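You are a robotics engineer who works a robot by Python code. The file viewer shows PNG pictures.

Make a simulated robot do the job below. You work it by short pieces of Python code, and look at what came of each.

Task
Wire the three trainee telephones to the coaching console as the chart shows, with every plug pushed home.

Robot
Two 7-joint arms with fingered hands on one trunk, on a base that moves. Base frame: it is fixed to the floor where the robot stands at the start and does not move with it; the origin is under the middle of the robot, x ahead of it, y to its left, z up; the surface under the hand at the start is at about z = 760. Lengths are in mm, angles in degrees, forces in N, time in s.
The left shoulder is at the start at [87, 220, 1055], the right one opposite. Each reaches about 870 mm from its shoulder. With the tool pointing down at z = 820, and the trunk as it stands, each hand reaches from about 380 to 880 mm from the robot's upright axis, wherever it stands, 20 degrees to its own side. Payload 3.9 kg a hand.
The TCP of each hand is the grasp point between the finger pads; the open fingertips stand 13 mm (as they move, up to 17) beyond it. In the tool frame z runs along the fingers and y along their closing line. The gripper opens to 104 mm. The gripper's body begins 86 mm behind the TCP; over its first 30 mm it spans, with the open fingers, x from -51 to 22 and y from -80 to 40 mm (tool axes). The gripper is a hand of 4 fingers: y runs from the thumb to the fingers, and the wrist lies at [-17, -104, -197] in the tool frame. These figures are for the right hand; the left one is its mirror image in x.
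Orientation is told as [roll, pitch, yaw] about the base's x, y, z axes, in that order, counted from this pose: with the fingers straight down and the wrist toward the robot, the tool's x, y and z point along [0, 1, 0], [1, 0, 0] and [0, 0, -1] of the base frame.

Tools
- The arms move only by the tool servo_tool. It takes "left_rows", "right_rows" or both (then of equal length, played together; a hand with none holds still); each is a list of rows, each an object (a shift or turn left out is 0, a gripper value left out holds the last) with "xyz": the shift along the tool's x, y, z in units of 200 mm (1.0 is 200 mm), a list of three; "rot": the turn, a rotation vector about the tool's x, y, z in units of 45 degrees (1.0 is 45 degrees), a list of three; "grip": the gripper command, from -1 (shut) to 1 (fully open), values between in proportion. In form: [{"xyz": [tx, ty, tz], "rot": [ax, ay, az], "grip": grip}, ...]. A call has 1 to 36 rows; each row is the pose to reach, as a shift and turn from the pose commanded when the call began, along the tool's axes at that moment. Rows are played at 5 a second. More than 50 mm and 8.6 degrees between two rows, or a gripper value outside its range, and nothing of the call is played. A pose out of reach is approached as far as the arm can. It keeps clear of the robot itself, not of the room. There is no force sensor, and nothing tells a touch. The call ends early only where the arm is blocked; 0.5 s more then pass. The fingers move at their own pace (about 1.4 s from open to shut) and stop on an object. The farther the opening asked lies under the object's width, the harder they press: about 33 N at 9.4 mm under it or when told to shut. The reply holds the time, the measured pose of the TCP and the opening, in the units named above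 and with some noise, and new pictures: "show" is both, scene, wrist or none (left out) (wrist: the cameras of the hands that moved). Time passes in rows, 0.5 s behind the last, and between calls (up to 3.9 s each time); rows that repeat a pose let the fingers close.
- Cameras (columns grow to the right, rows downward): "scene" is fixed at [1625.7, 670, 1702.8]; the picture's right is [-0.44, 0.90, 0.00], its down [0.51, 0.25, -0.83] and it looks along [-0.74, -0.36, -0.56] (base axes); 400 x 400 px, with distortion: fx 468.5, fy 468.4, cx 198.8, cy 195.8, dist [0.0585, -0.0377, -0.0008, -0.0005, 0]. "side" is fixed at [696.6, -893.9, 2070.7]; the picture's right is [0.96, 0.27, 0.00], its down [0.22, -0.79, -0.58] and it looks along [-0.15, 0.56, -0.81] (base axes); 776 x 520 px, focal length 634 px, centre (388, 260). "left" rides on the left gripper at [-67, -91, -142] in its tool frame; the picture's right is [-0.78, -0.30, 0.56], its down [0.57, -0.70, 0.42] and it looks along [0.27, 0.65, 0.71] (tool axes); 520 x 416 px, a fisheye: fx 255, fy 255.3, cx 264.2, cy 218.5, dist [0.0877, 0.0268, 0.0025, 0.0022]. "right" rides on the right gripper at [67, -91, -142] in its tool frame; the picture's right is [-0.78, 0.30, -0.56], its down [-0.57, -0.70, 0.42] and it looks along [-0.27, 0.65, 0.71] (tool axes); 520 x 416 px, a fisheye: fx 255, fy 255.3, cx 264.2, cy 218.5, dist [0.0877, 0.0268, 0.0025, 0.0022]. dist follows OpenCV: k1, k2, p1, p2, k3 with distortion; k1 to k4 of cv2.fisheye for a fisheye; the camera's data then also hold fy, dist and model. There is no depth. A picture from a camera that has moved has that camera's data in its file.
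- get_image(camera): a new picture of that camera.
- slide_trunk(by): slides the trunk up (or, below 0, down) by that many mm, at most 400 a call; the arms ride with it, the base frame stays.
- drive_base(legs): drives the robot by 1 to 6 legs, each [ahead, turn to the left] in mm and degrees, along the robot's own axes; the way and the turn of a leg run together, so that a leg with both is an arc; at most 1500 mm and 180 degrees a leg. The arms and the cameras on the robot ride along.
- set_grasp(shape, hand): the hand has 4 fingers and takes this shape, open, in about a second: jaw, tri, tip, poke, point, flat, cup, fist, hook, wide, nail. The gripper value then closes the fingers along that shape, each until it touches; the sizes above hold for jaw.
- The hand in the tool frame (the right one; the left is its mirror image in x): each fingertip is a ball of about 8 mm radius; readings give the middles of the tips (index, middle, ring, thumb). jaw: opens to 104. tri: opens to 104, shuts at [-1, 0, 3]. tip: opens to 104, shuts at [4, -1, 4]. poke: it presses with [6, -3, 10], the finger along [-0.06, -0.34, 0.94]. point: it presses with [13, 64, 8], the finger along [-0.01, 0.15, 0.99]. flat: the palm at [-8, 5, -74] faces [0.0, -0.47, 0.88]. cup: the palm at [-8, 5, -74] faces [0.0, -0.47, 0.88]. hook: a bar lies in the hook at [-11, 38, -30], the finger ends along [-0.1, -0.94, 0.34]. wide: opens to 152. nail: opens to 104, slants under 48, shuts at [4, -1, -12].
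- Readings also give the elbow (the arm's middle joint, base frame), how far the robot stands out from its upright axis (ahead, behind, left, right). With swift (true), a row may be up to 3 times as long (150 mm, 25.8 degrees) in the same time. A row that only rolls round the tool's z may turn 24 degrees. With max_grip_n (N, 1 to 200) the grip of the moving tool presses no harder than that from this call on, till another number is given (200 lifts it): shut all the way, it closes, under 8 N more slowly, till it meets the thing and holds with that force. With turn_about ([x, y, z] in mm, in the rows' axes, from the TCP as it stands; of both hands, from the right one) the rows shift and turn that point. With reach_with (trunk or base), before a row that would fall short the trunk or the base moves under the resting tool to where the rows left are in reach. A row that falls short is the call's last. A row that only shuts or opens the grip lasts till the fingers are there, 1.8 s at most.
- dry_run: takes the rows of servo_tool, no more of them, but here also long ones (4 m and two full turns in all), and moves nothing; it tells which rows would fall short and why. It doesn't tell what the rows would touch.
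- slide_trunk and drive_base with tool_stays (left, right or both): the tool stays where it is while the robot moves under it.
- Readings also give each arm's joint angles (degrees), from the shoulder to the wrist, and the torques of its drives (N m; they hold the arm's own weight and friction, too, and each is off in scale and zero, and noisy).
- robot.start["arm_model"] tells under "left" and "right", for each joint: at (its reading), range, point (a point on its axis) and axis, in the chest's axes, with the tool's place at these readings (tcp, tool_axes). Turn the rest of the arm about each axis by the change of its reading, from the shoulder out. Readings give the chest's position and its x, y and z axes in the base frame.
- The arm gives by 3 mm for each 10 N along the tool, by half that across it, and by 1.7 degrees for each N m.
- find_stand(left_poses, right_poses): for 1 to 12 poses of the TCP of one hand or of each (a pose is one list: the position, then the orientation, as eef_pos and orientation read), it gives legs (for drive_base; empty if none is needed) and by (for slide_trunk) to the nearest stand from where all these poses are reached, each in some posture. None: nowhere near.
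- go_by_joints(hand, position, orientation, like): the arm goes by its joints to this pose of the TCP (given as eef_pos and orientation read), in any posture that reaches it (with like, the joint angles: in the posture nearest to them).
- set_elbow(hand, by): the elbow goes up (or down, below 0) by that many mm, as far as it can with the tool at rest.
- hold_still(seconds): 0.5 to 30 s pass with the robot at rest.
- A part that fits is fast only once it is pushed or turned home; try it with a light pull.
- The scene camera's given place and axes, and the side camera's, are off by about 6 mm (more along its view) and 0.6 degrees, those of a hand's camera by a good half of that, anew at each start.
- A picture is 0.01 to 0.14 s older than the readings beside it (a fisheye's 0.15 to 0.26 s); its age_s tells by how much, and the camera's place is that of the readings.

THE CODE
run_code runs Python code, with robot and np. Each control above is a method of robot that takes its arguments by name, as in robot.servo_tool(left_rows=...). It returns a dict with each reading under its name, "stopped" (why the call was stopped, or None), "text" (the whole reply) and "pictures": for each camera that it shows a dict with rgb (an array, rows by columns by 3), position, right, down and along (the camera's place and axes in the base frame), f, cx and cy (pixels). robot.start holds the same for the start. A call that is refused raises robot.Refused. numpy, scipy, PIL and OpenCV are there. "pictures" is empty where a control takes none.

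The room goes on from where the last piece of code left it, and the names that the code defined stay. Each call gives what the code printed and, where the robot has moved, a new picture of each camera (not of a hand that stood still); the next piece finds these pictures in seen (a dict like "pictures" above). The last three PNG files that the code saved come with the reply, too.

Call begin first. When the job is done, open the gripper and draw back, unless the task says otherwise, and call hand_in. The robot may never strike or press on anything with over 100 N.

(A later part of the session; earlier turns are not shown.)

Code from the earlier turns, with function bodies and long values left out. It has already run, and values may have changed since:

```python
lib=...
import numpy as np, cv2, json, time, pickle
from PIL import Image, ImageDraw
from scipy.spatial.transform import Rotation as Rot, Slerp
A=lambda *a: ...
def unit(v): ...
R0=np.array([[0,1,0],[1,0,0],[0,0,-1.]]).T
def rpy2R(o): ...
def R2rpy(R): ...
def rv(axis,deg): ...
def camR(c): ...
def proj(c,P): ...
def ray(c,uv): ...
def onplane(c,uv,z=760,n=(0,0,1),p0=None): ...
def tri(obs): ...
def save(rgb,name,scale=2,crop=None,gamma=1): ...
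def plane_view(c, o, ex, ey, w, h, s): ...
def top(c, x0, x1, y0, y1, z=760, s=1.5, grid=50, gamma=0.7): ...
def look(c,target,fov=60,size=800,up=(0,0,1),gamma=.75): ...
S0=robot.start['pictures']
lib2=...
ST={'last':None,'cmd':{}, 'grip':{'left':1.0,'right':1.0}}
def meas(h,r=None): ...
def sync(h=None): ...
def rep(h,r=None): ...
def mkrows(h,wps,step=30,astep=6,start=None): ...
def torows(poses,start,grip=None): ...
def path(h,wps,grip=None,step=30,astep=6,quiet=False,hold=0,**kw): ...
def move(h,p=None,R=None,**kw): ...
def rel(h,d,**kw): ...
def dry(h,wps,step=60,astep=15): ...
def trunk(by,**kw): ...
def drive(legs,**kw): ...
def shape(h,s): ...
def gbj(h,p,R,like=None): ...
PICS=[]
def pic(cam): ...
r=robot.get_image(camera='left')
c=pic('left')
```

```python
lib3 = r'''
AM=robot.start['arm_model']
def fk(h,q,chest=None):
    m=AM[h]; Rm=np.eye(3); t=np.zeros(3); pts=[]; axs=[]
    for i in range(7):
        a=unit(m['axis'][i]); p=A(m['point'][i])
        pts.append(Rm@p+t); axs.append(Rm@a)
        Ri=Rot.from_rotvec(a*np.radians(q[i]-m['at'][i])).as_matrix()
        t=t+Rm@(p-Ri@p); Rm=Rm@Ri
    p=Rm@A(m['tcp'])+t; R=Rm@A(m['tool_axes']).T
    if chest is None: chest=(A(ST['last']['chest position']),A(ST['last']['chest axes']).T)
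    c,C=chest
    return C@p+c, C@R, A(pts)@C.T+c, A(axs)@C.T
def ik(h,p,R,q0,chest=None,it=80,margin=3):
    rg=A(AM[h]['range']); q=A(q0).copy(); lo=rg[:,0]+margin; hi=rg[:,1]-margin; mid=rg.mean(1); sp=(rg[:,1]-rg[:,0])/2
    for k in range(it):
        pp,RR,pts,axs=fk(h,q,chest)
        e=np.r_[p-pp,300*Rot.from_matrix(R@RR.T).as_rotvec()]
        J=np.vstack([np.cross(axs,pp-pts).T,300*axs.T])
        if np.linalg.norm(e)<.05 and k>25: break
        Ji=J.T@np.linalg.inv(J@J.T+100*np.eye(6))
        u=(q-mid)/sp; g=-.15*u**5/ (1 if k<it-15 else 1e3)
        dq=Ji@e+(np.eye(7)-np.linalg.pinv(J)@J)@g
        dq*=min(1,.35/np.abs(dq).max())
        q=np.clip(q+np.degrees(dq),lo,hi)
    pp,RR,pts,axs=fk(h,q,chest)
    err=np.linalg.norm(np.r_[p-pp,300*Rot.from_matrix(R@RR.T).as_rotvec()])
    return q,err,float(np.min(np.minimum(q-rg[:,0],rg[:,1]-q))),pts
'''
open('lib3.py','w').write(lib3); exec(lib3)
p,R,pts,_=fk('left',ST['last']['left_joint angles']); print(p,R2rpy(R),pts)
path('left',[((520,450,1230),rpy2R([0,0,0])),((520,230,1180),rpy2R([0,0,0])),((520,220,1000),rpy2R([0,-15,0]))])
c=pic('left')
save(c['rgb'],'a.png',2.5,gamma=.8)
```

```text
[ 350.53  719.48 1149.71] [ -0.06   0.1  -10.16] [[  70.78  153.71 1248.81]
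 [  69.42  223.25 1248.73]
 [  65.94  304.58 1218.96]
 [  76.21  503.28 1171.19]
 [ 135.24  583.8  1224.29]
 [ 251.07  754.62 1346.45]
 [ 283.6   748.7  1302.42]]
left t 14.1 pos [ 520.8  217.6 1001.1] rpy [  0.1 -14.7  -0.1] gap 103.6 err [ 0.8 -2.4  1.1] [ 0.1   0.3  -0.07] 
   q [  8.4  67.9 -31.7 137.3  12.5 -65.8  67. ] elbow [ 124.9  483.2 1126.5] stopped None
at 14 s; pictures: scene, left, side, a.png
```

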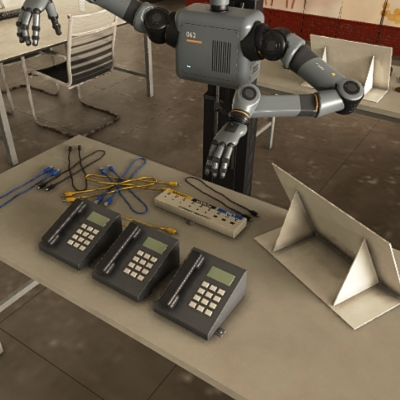

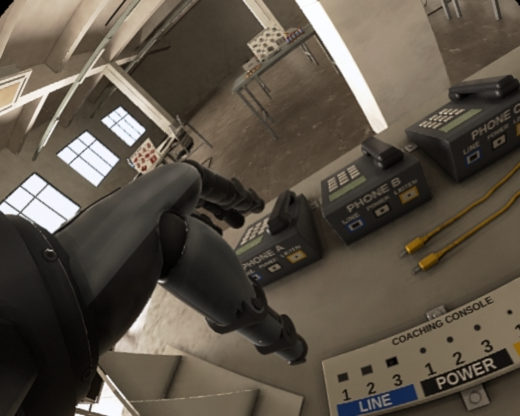

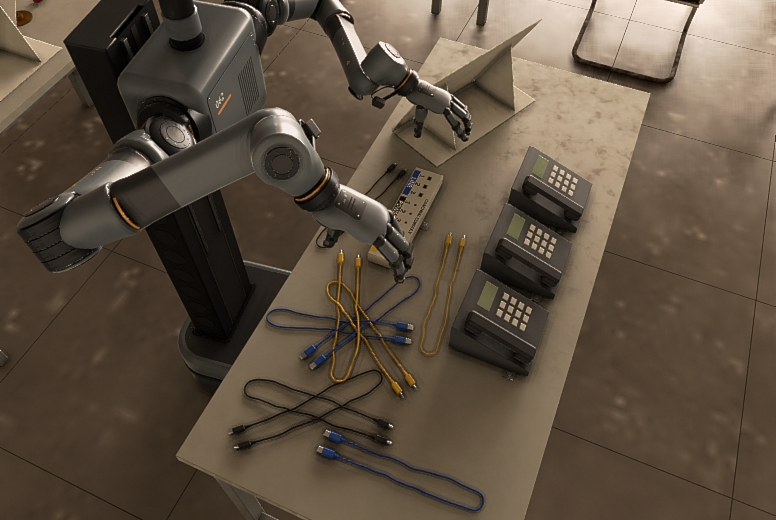

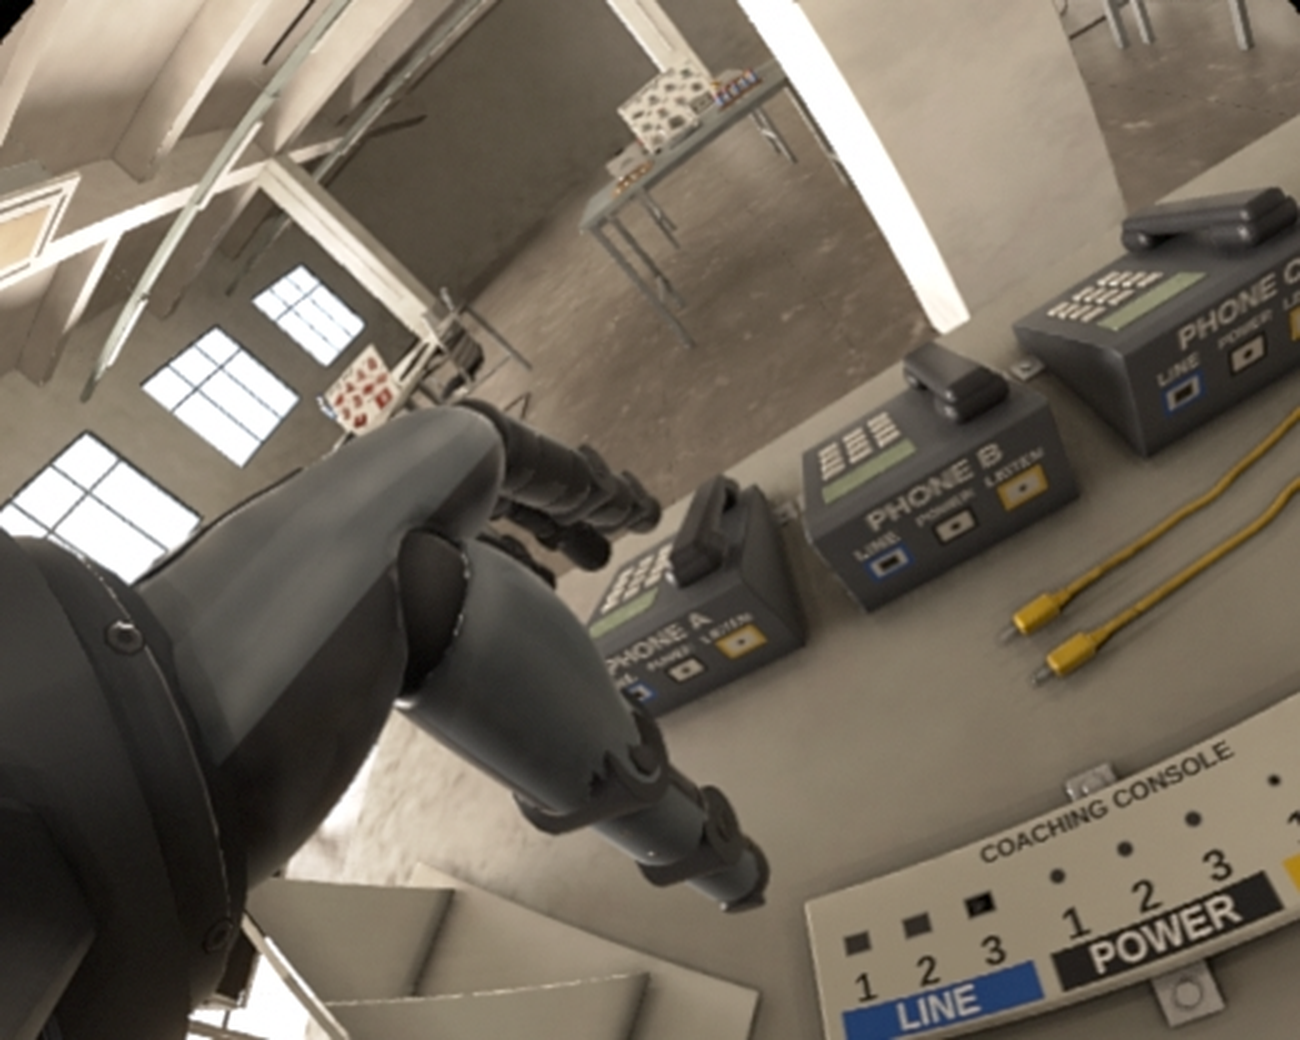

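```python
for i in range(5):
    r=robot.hold_still(seconds=.5); ST['last']=r
    c=robot.get_image(camera='left')['pictures']['left']; c2=robot.get_image(camera='left')['pictures']['left']
    p,R=meas('left')
    print(p,r['left_orientation'],c['position'],c2['position'],R.T@(c['position']-p),np.round(c['along'],4).tolist(),np.round(c2['along'],4).tolist(), r['left_joint angles'], r['left_joint torques'])
move('left',(580,160,860),rpy2R([0,0,0]))
c=pic('left')
save(c['rgb'],'a.png',2.5,gamma=.8)
```

```text
[ 520.9  217.6 1001.2] [0.1, -14.7, -0.1] [ 396.1  150.3 1116.5] [ 396.1  150.3 1116.5] [ -67.27  -91.34 -143.28] [0.8079, 0.2658, -0.526] [0.8079, 0.2658, -0.526] [8.4, 67.9, -31.7, 137.3, 12.5, -65.8, 67.0] [8.04, 7.01, 5.66, 4.03, -1.24, 0.39, -0.26]
[ 520.8  217.5 1001.2] [0.1, -14.7, -0.1] [ 396.1  150.2 1116.5] [ 396.1  150.2 1116.5] [ -67.27  -91.25 -143.26] [0.8079, 0.2658, -0.526] [0.8079, 0.2658, -0.526] [8.4, 67.9, -31.7, 137.3, 12.5, -65.8, 67.0] [8.09, 7.17, 5.86, 3.86, -1.28, 0.43, -0.2]
[ 520.8  217.5 1001.2] [0.1, -14.7, -0.1] [ 396.1  150.2 1116.5] [ 396.1  150.2 1116.5] [ -67.27  -91.25 -143.26] [0.8079, 0.2658, -0.5261] [0.8079, 0.2658, -0.5261] [8.4, 67.9, -31.7, 137.3, 12.5, -65.8, 67.0] [7.95, 7.09, 5.93, 3.94, -1.28, 0.42, -0.22]
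[ 520.9  217.5 1001.2] [0.1, -14.7, -0.1] [ 396.1  150.2 1116.5] [ 396.1  150.2 1116.5] [ -67.27  -91.34 -143.28] [0.8079, 0.2658, -0.5261] [0.8079, 0.2658, -0.5261] [8.4, 67.9, -31.7, 137.3, 12.6, -65.8, 67.0] [7.86, 7.36, 5.7, 4.21, -1.26, 0.4, -0.24]
[ 520.9  217.5 1001.2] [0.1, -14.7, -0.1] [ 396.1  150.2 1116.5] [ 396.1  150.2 1116.5] [ -67.27  -91.34 -143.28] [0.8079, 0.2658, -0.5261] [0.8079, 0.2658, -0.5261] [8.4, 67.9, -31.7, 137.3, 12.6, -65.8, 67.0] [8.15, 7.35, 5.96, 4.24, -1.23, 0.41, -0.21]
left t 18.4 pos [577.2 159.8 861.2] rpy [0.2 0.2 0. ] gap 103.6 err [-2.8 -0.2  1.2] [ 0.2  0.2 -0. ] 
   q [ 25.4  46.  -49.6 107.3  17.  -66.4  60.8] elbow [ 208.4  401.3 1063.7] stopped None
at 18 s; pictures: scene, left, side, a.png
```

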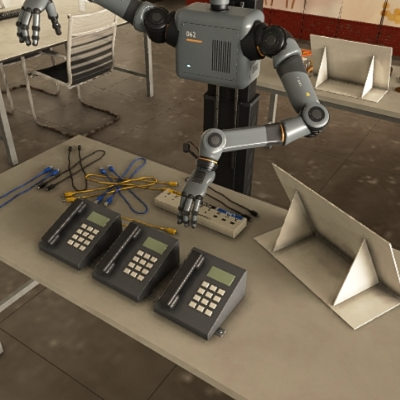

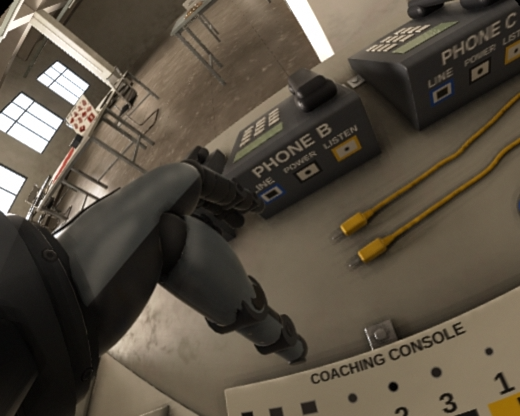

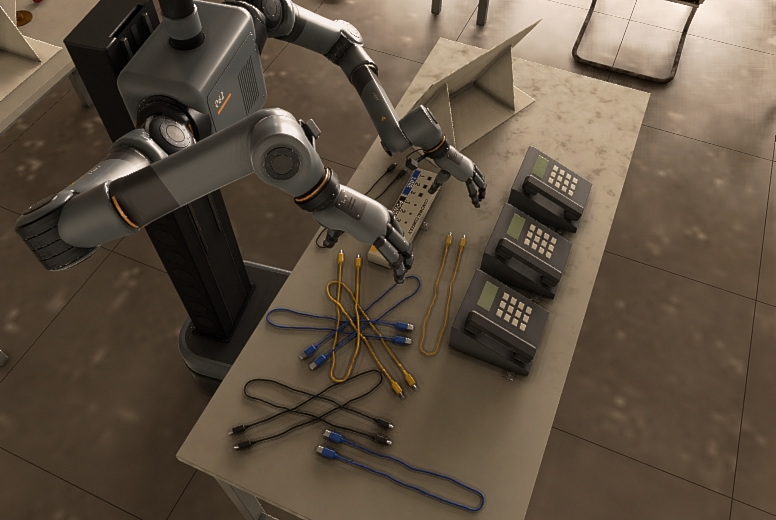

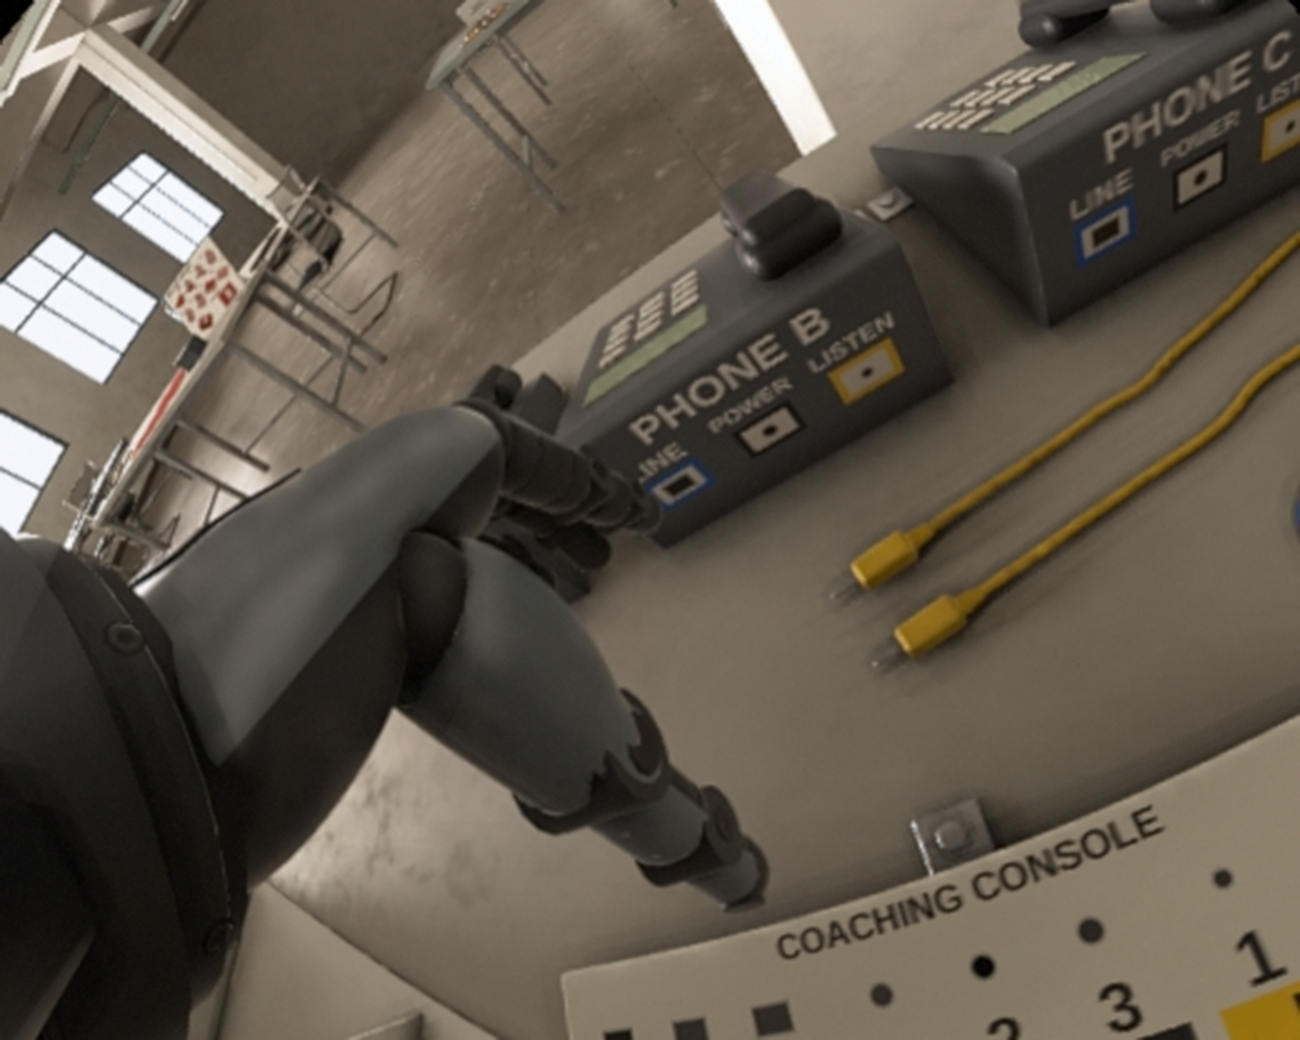

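```python
move('left',(520,180,1050),rpy2R([0,0,-20]),quiet=True)
move('right',(600,-100,1050),rpy2R([0,0,0]))
def setgrip(h,g,n=2,**kw):
    r=robot.servo_tool(**{h+'_rows':[{'grip':float(g)}]*n},**kw); ST['last']=r; ST['grip'][h]=g; return r
ims=[]
TIPS={}
for s in ['tip','tri','nail','jaw']:
    shape('right',s); TIPS[s]=[]
    for g in [0,-.3,-.5,-.7,-.85,-1]:
        r=setgrip('right',g,max_grip_n=20)
        print(s,g,r['right_finger_gap'],r['right_fingertips']); TIPS[s].append((g,r['right_finger_gap'],r['right_fingertips']))
        if g==-.7:
            ims.append(np.hstack([pic('right')['rgb'],cv2.resize(look(pic('left'),meas('right')[0]+A(-30,0,70),fov=50,size=416),(416,416))]))
save(np.vstack(ims[:2]),'a.png',1.5,gamma=.75); save(np.vstack(ims[2:]),'b.png',1.5,gamma=.75)
```

```text
right t 23.5 pos [ 600.3 -100.8 1051.6] rpy [0. 0. 0.] gap 103.6 err [ 0.3 -0.8  1.6] [0. 0. 0.] 
   q [ 57.8  55.  -57.  116.6  43.4 -81.8  70.6] elbow [ 302.3 -403.6 1191.1] stopped None
[[12.7, 58.2, 3.1], [-11.1, -3.3, -45.4], [-30.2, -7.2, -48.1], [-0.2, -60.0, 0.8]] 98.2
tip 0 50.4 [[9.4, 33.4, 3.8], [-11.1, -3.7, -46.4], [-29.5, -7.3, -53.5], [0.8, -35.0, 2.2]]
tip -0.3 35.9 [[8.5, 24.7, 3.9], [-11.1, -3.7, -46.4], [-29.5, -7.3, -53.5], [0.0, -27.1, 3.1]]
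tip -0.5 22.4 [[8.0, 18.0, 3.9], [-11.1, -3.7, -46.4], [-29.5, -7.3, -53.5], [-0.4, -20.0, 3.2]]
tip -0.7 16.8 [[7.9, 14.6, 4.8], [-11.1, -3.7, -46.4], [-29.5, -7.3, -53.5], [0.2, -16.6, 3.0]]
tip -0.85 9.1 [[8.9, 11.3, 3.8], [-11.1, -3.7, -46.4], [-29.5, -7.3, -53.5], [0.1, -12.0, 2.6]]
tip -1 0.0 [[7.1, 3.0, 3.0], [-10.6, -3.9, -48.4], [-29.7, -6.9, -57.4], [-2.1, -2.7, 2.0]]
[[12.1, 55.2, 3.6], [-10.6, 51.9, 3.8], [-30.4, -6.3, -54.0], [0.0, -56.0, 2.2]] 89.9
tri 0 51.7 [[9.4, 34.1, 4.0], [-11.4, 33.8, 3.9], [-30.4, -6.3, -54.0], [-0.4, -34.2, 3.6]]
tri -0.3 36.7 [[9.3, 25.8, 3.5], [-10.7, 25.5, 4.3], [-30.4, -6.3, -54.0], [0.1, -27.8, 3.4]]
tri -0.5 25.4 [[8.9, 20.8, 4.3], [-11.2, 19.8, 3.8], [-30.4, -6.3, -54.0], [0.6, -21.7, 3.0]]
tri -0.7 16.0 [[7.6, 15.8, 4.3], [-11.1, 15.4, 2.9], [-30.4, -6.3, -54.0], [0.5, -15.9, 2.6]]
tri -0.85 6.6 [[7.9, 12.1, 3.9], [-11.5, 11.4, 3.2], [-29.6, -6.5, -54.4], [0.9, -11.0, 2.8]]
tri -1 0.0 [[6.6, 4.9, 3.7], [-11.5, 2.7, 1.6], [-29.7, -7.3, -59.1], [-0.3, -2.9, 2.6]]
[[11.8, 54.4, 3.9], [-11.0, -4.0, -44.8], [-29.2, -7.7, -54.6], [-0.6, -53.6, 2.6]] 94.7
nail 0 51.7 [[10.2, 29.3, -9.8], [-11.4, -3.6, -46.9], [-30.3, -6.1, -55.0], [1.5, -30.9, -10.5]]
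nail -0.3 36.7 [[9.2, 24.4, -12.9], [-11.8, -2.4, -45.9], [-30.7, -7.1, -54.7], [-0.3, -27.2, -12.6]]
nail -0.5 26.6 [[8.4, 19.1, -12.4], [-11.8, -2.4, -45.9], [-30.7, -7.1, -54.7], [0.8, -21.1, -13.6]]
nail -0.7 15.6 [[8.8, 15.1, -12.3], [-11.8, -2.4, -45.9], [-30.7, -7.1, -54.7], [0.0, -15.8, -12.5]]
nail -0.85 8.0 [[7.5, 9.6, -11.8], [-10.6, -3.6, -45.7], [-30.7, -7.1, -54.7], [-0.1, -12.0, -13.2]]
nail -1 0.0 [[6.9, 1.9, -13.2], [-10.8, -3.0, -50.5], [-29.8, -6.5, -57.1], [-1.3, -4.2, -14.2]]
[[12.6, 57.3, 3.2], [-11.3, 54.1, 3.6], [-33.9, 50.8, 2.3], [0.1, -57.1, 2.6]] 91.9
jaw 0 51.5 [[10.2, 33.7, 4.1], [-10.6, 34.6, 4.5], [-31.3, 33.2, -0.6], [0.4, -33.7, 3.1]]
jaw -0.3 32.6 [[9.1, 24.1, 3.7], [-11.1, 24.8, 3.6], [-31.9, 25.8, -0.7], [-0.1, -23.0, 2.4]]
jaw -0.5 24.1 [[9.4, 21.5, 4.3], [-10.6, 20.9, 4.3], [-31.2, 21.1, 0.2], [-0.6, -21.4, 2.4]]
jaw -0.7 17.0 [[7.7, 16.0, 3.5], [-11.0, 16.7, 4.2], [-31.1, 16.3, -0.4], [0.2, -17.2, 2.1]]
jaw -0.85 5.4 [[7.9, 11.1, 3.4], [-11.3, 11.6, 4.2], [-30.0, 11.9, -0.3], [-0.6, -12.0, 3.5]]
jaw -1 0.1 [[6.9, 5.3, 4.0], [-11.2, 4.8, 3.3], [-30.2, 4.3, 0.1], [-1.8, -2.4, 1.2]]
at 58 s; pictures: scene, right, left, side, a.png, b.png
```

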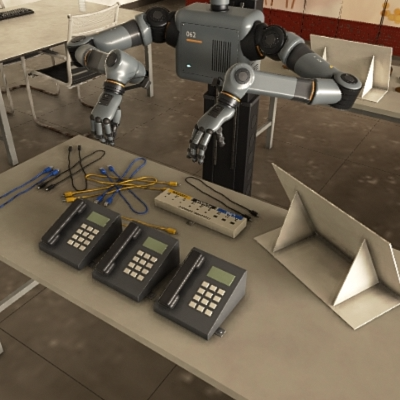

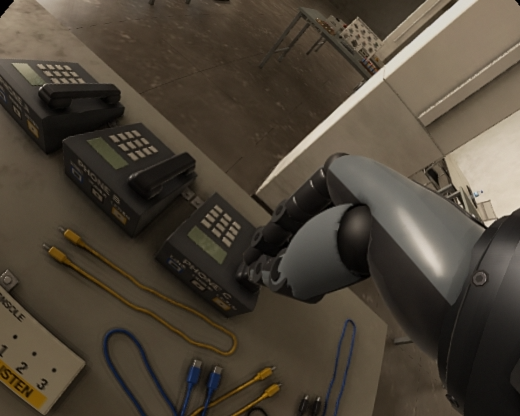

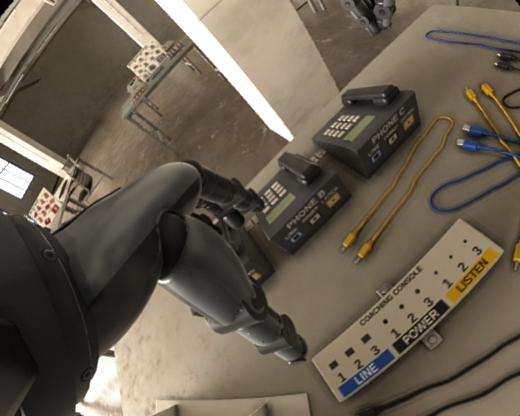

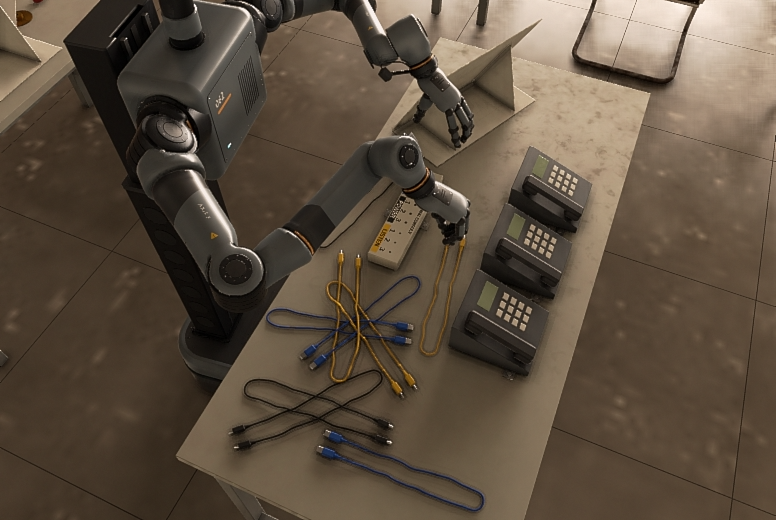

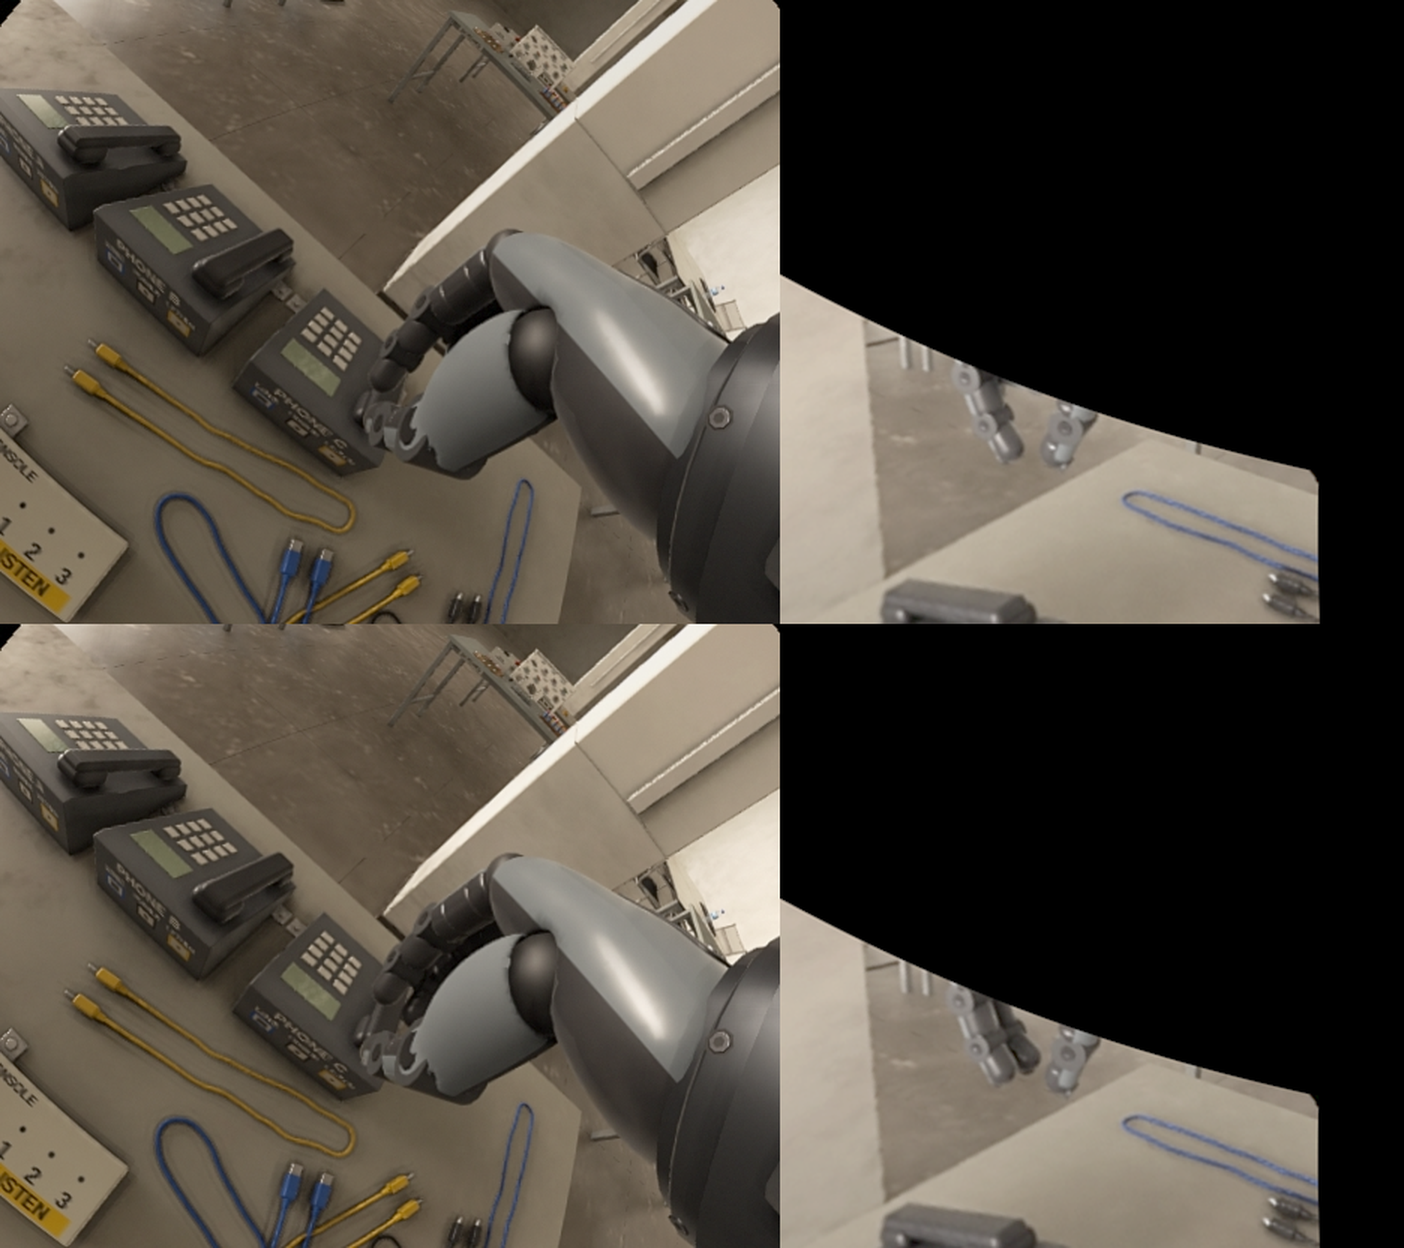

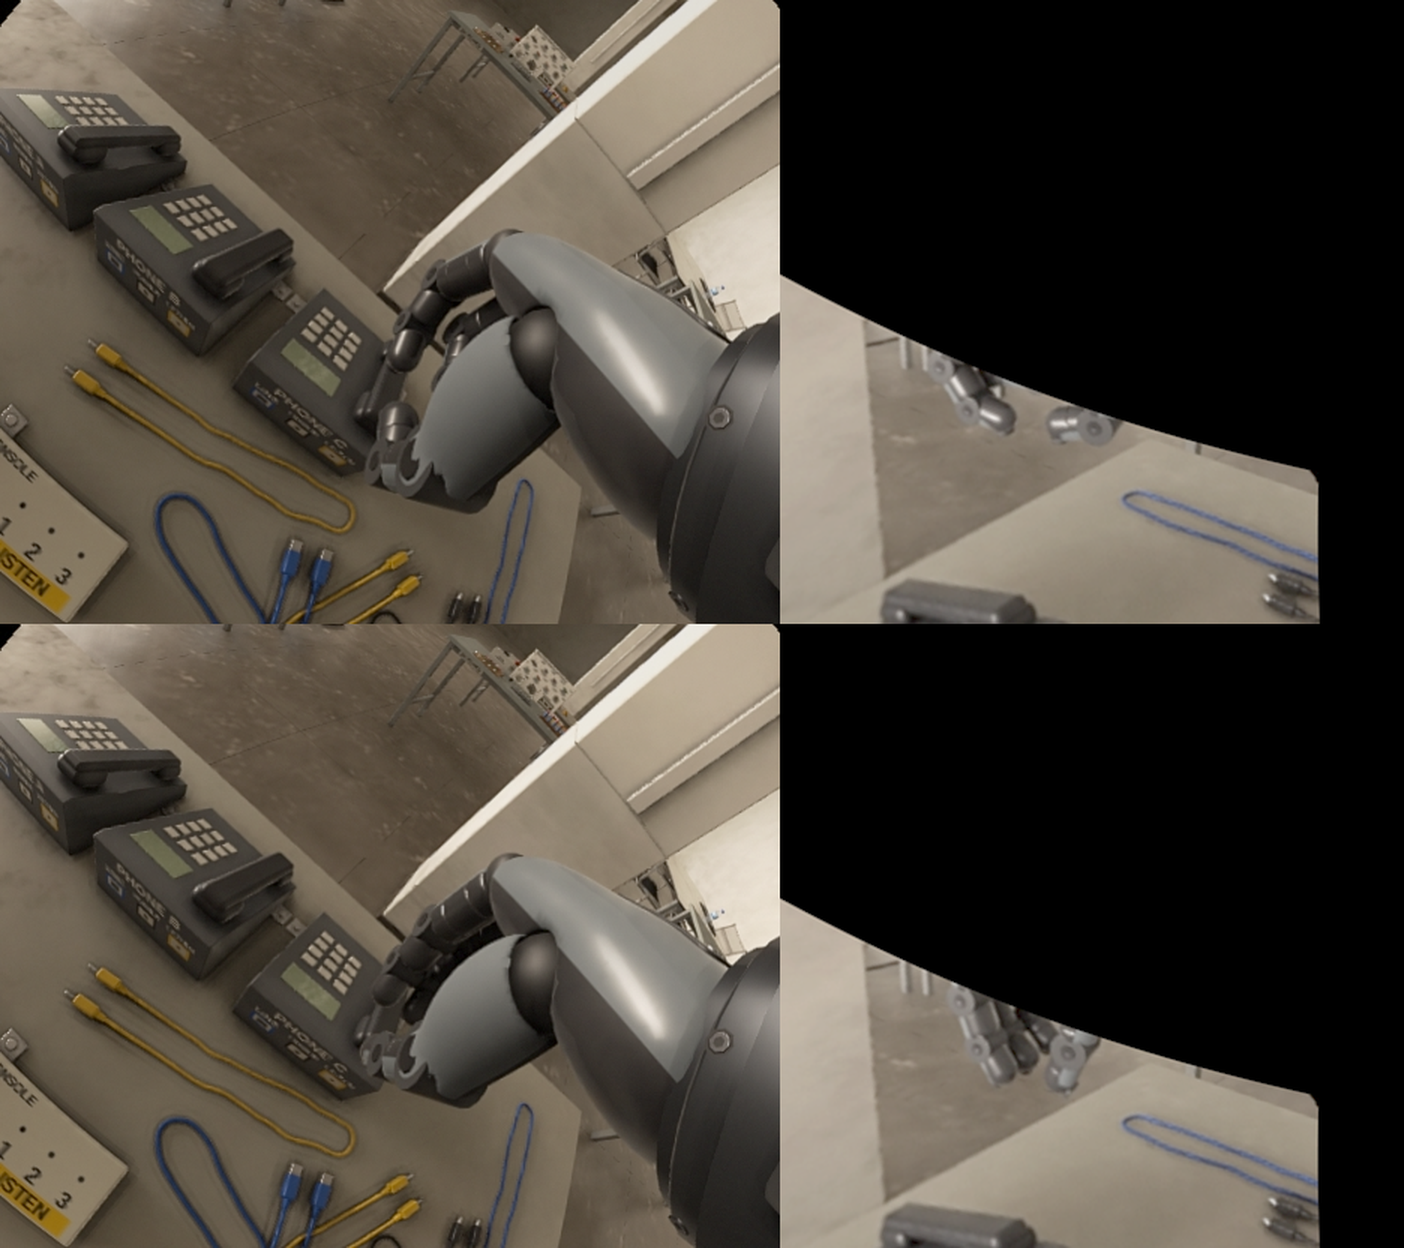

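```python
f=lambda u,v,s=2.5:((u+.5)/s-.5,(v+.5)/s-.5)
print(tri([(PICS[1],f(1125,849)),(PICS[2],f(983,966))]))
print(tri([(PICS[1],f(1273,780)),(PICS[2],f(1222,878))]))
print(tri([(PICS[1],f(979,904)),(PICS[2],f(772,1018))]))
print('B power',tri([(PICS[1],f(955,526)),(PICS[2],f(769,431))]))
print('B listen',tri([(PICS[1],f(1022,487)),(PICS[2],f(867,372))]))
print('C power',tri([(PICS[1],f(1247,354)),(PICS[2],f(1200,178))]))
print('C line',tri([(PICS[1],f(1183,392)),(PICS[2],f(1105,232))]))
shape('left','fist'); shape('right','fist')
move('right',(520,-330,1150),rpy2R([0,0,0]),quiet=True)
CAL={'left':[],'right':[]}
def view(h,p,o,**kw):
    move(h,p,rpy2R(o),quiet=True,**kw); ST['last']=robot.hold_still(seconds=.5); c=pic(h); CAL[h].append(c['id']); rep(h); return c
for p,o in [((560,200,950),(0,0,-20)),((600,250,900),(0,10,-10)),((620,290,900),(0,0,15)),((560,120,880),(0,10,0)),((560,30,880),(0,0,-40)),((600,0,880),(0,-20,-30)),((540,120,900),(-20,0,-60)),((560,200,900),(15,-25,-10))]:
    view('left',p,o)
save(np.vstack([np.hstack([PICS[i]['rgb'] for i in CAL['left'][k:k+4]]) for k in (0,4)]),'a.png',.9,gamma=.8)
```

```text
(array([474.82, 129.94, 800.56]), [0.59, 0.9])
(array([465.16,  63.62, 803.1 ]), [0.3, 0.48])
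(array([485.13, 197.67, 798.92]), [0.96, 1.38])
B power (array([689.25,  99.81, 802.44]), [1.06, 1.55])
B listen (array([686.99,  49.57, 797.7 ]), [1.16, 1.69])
C power (array([ 658.06, -114.13,  802.46]), [1.03, 1.52])
C line (array([677.35, -76.03, 788.94]), [1.04, 1.51])
[[-8.1, -5.5, -53.4], [11.1, -6.4, -53.8], [30.9, -10.8, -56.1], [-23.7, 21.4, -19.8]] 0.0
[[7.9, -4.2, -51.3], [-10.5, -6.8, -51.1], [-29.3, -9.7, -57.0], [27.5, 29.3, -15.1]] 0.1
left t 65.8 pos [556.8 196.9 949.4] rpy [ -0.1  -0.1 -20.3] gap 0.0 err [-3.2 -3.1 -0.6] [-0.13 -0.06 -0.3 ] 
   q [ 23.7  62.8 -37.5 121.2  42.6 -60.7  36.3] elbow [ 186.3  462.1 1124.2] stopped None
left t 67.4 pos [598.5 248.1 900.7] rpy [ 0.  10.4 -9.8] gap 0.0 err [-1.5 -1.9  0.7] [0.07 0.39 0.2 ] 
   q [ 31.5  56.5 -41.5 102.9  47.6 -66.5  35.2] elbow [ 223.   440.2 1119.3] stopped None
left t 69.8 pos [619.7 288.3 900.7] rpy [-0.1  0.1 15.2] gap 0.0 err [-0.3 -1.7  0.7] [-0.12  0.07  0.2 ] 
   q [ 25.7  54.7 -39.7 102.8  26.  -67.5  62.5] elbow [ 201.6  437.1 1095.1] stopped None
left t 72.3 pos [559.7 117.5 880.8] rpy [ 0.  10.   0.1] gap 0.0 err [-0.3 -2.5  0.8] [ 0.  -0.   0.1] 
   q [ 32.4  41.4 -50.5 107.4  28.1 -79.   59.8] elbow [ 244.7  380.7 1067.3] stopped None
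left t 74.5 pos [559.8  28.8 881.6] rpy [ -0.1   0.3 -39.8] gap 0.0 err [-0.2 -1.2  1.6] [0.12 0.29 0.2 ] 
   q [ 37.7  41.8 -57.7 106.7  37.1 -56.   28.6] elbow [ 261.6  375.3 1079.7] stopped None
left t 76.3 pos [599.6  -2.5 879.7] rpy [  0.1 -20.1 -30.2] gap 0.0 err [-0.4 -2.5 -0.3] [ 0.03 -0.13 -0.17] 
   q [ 25.7  31.4 -52.9  99.5   3.9 -40.4  43.3] elbow [ 218.6  341.8 1023.5] stopped None
left t 78.8 pos [538.  119.2 900.4] rpy [-20.2   0.1 -60.2] gap 0.0 err [-2.  -0.8  0.4] [-0.01  0.22 -0.2 ] 
   q [ 47.3  59.  -57.1  97.6 103.9 -53.2 -20.8] elbow [ 266.7  429.9 1162.5] stopped None
left t 82.2 pos [558.9 197.8 900.6] rpy [ 15.1 -25.1 -10.3] gap 0.0 err [-1.1 -2.2  0.6] [ 0.07 -0.11 -0.26] 
   q [  7.6  50.5 -45.9 114.9 -24.6 -53.7  66.2] elbow [ 129.9  432.2 1052.9] stopped None
at 82 s; pictures: scene, right, left, side, a.png
```

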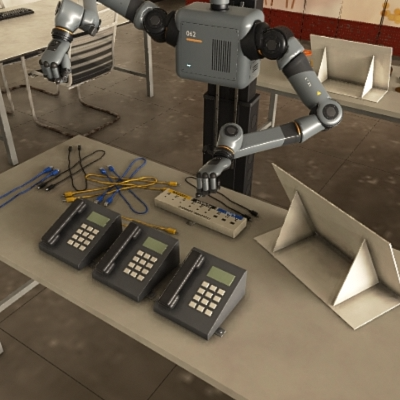

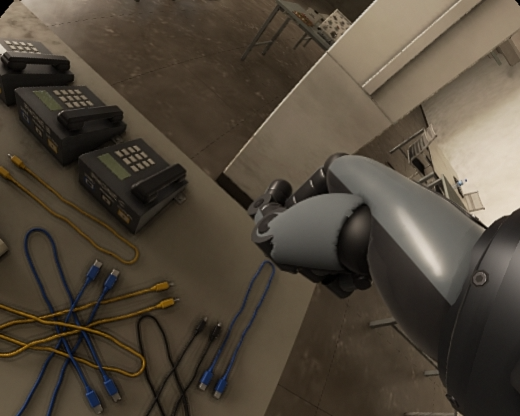

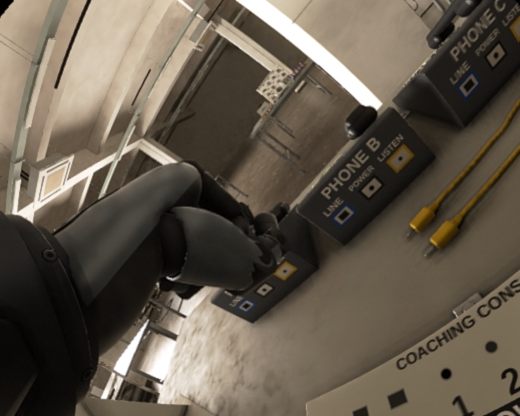

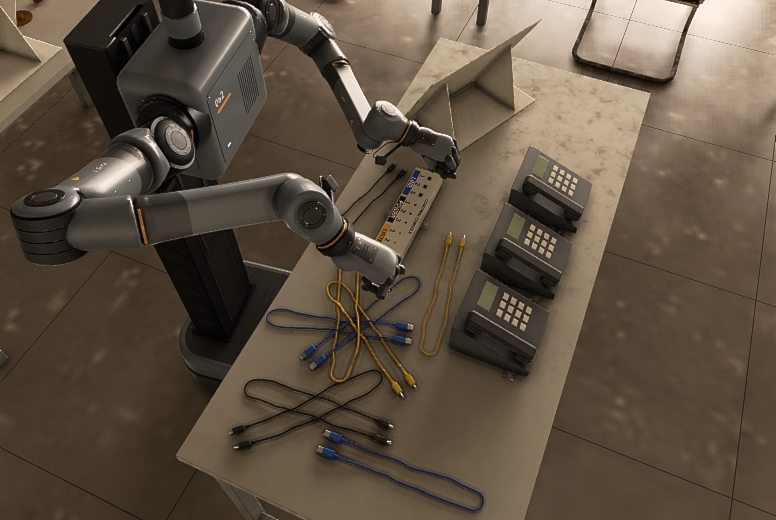

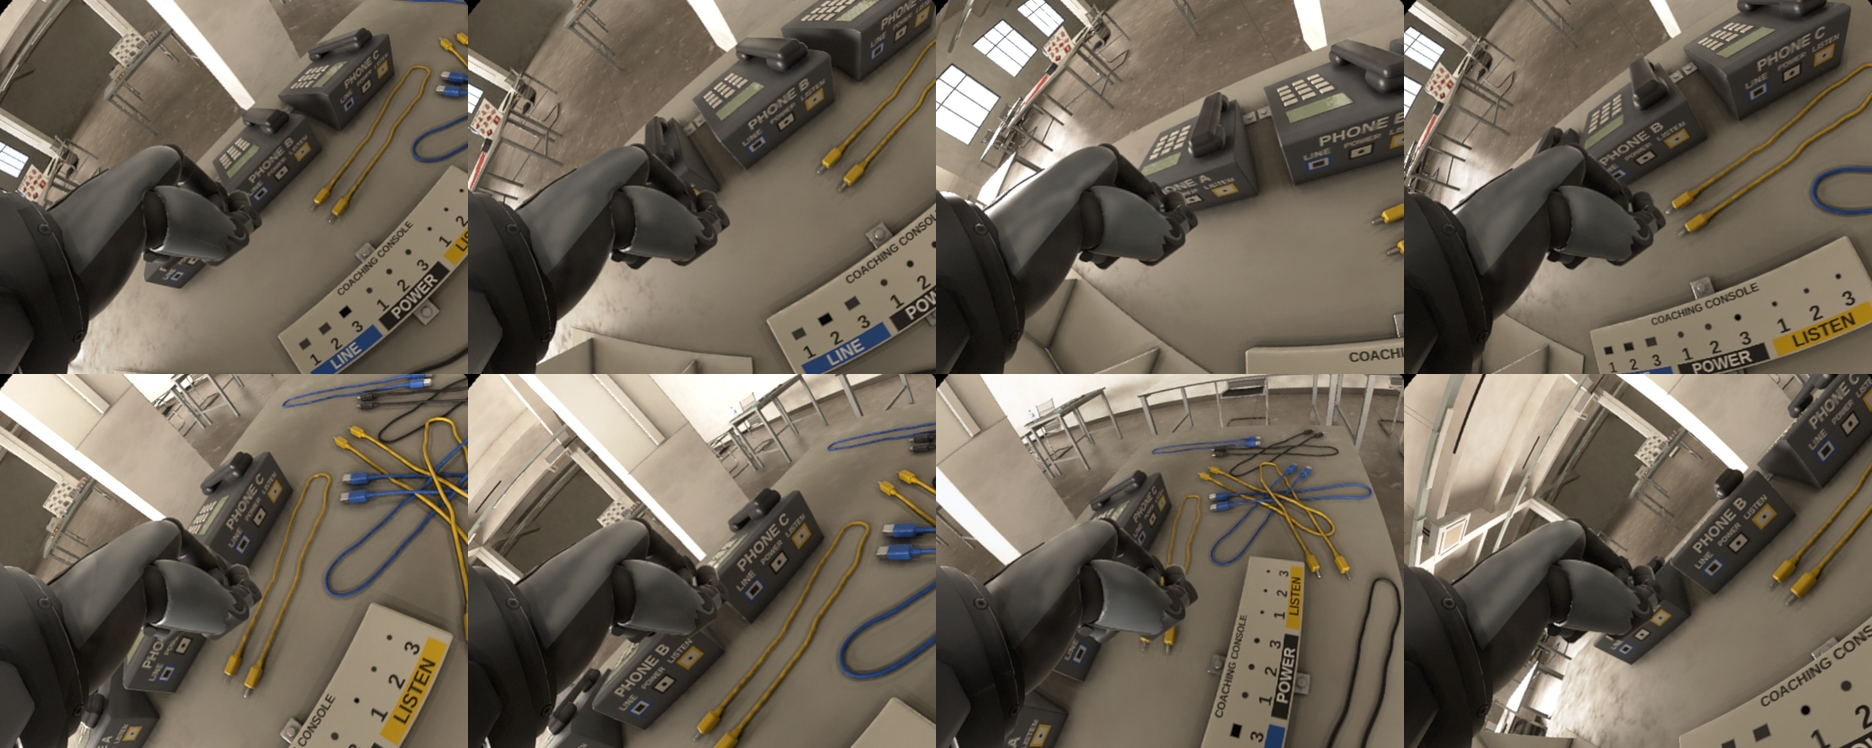

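```python
path('left',[((540,200,1050),rpy2R([0,0,0])),((500,300,1250),rpy2R([0,0,0]))],quiet=True)
for p,o in [((580,-200,950),(0,0,20)),((580,-120,880),(0,10,0)),((560,0,880),(0,0,30)),((600,100,880),(0,-20,20)),((600,200,900),(0,0,20)),((560,100,900),(20,10,60)),((560,50,900),(0,10,-30)),((580,-100,900),(-20,-10,-40))]:
    view('right',p,o)
save(np.vstack([np.hstack([PICS[i]['rgb'] for i in CAL['right'][k:k+4]]) for k in (0,4)]),'a.png',.9,gamma=.7)
```

```text
right t 88.5 pos [ 581.3 -202.1  948. ] rpy [ 0.2  0.  19.9] gap 0.1 err [ 1.3 -2.1 -2. ] [ 0.19  0.07 -0.1 ] 
   q [ 35.5  69.1 -50.8 116.9  46.5 -52.7  41.3] elbow [ 212.6 -470.9 1172.2] stopped None
right t 90.4 pos [ 580.4 -121.6  881.9] rpy [ 0.1 10.   0. ] gap 0.1 err [ 0.4 -1.6  1.9] [ 0.1  -0.   -0.02] 
   q [ 42.   47.  -59.7 104.4  35.3 -72.7  64.8] elbow [ 271.8 -394.2 1109.9] stopped None
right t 92.7 pos [558.9  -1.3 880.4] rpy [ 0.1  0.  29.7] gap 0.1 err [-1.1 -1.3  0.4] [ 0.09  0.05 -0.3 ] 
   q [ 44.6  40.2 -67.3 105.5  28.7 -58.   49.8] elbow [ 287.  -361.1 1099.1] stopped None
right t 94.5 pos [601.1  99.  880.5] rpy [  0.2 -20.   19.7] gap 0.1 err [ 1.1 -1.   0.5] [ 0.18  0.06 -0.23] 
   q [ 40.8  20.8 -69.3  87.2  -8.7 -52.8  73. ] elbow [ 280.  -274.9 1047.7] stopped None
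right t 96.5 pos [601.7 199.1 900.6] rpy [-0.1  0.  19.9] gap 0.1 err [ 1.7 -0.9  0.6] [-0.09 -0.03 -0.1 ] 
   q [ 59.3  -0.6 -66.3  63.7  22.7 -64.7  58.7] elbow [ 324.6 -145.8 1103.3] stopped None
right t 99.0 pos [561.1 100.2 899.7] rpy [20.   9.9 59.7] gap 0.1 err [ 1.1  0.2 -0.3] [ 0.09 -0.05 -0.3 ] 
   q [ 54.9  16.5 -51.8  73.4  72.1 -68.6   1. ] elbow [ 336.1 -237.8 1099.2] stopped None
right t 102.8 pos [561.2  49.2 901.3] rpy [ -0.2  10.1 -29.9] gap 0.1 err [ 1.2 -0.8  1.3] [-0.12  0.18  0.13] 
   q [  48.5   11.9  -59.7   85.7   20.9 -100.4   96.5] elbow [ 308.5 -223.1 1064.7] stopped None
right t 105.0 pos [ 580.1 -100.1  901.1] rpy [-19.8  -9.8 -40.3] gap 0.1 err [ 0.1 -0.1  1.1] [ 0.28  0.03 -0.27] 
   q [  50.5   20.9  -68.2   83.2   13.3 -114.5   96. ] elbow [ 316.5 -264.4 1085.2] stopped None
at 105 s; pictures: scene, right, left, side, a.png
```

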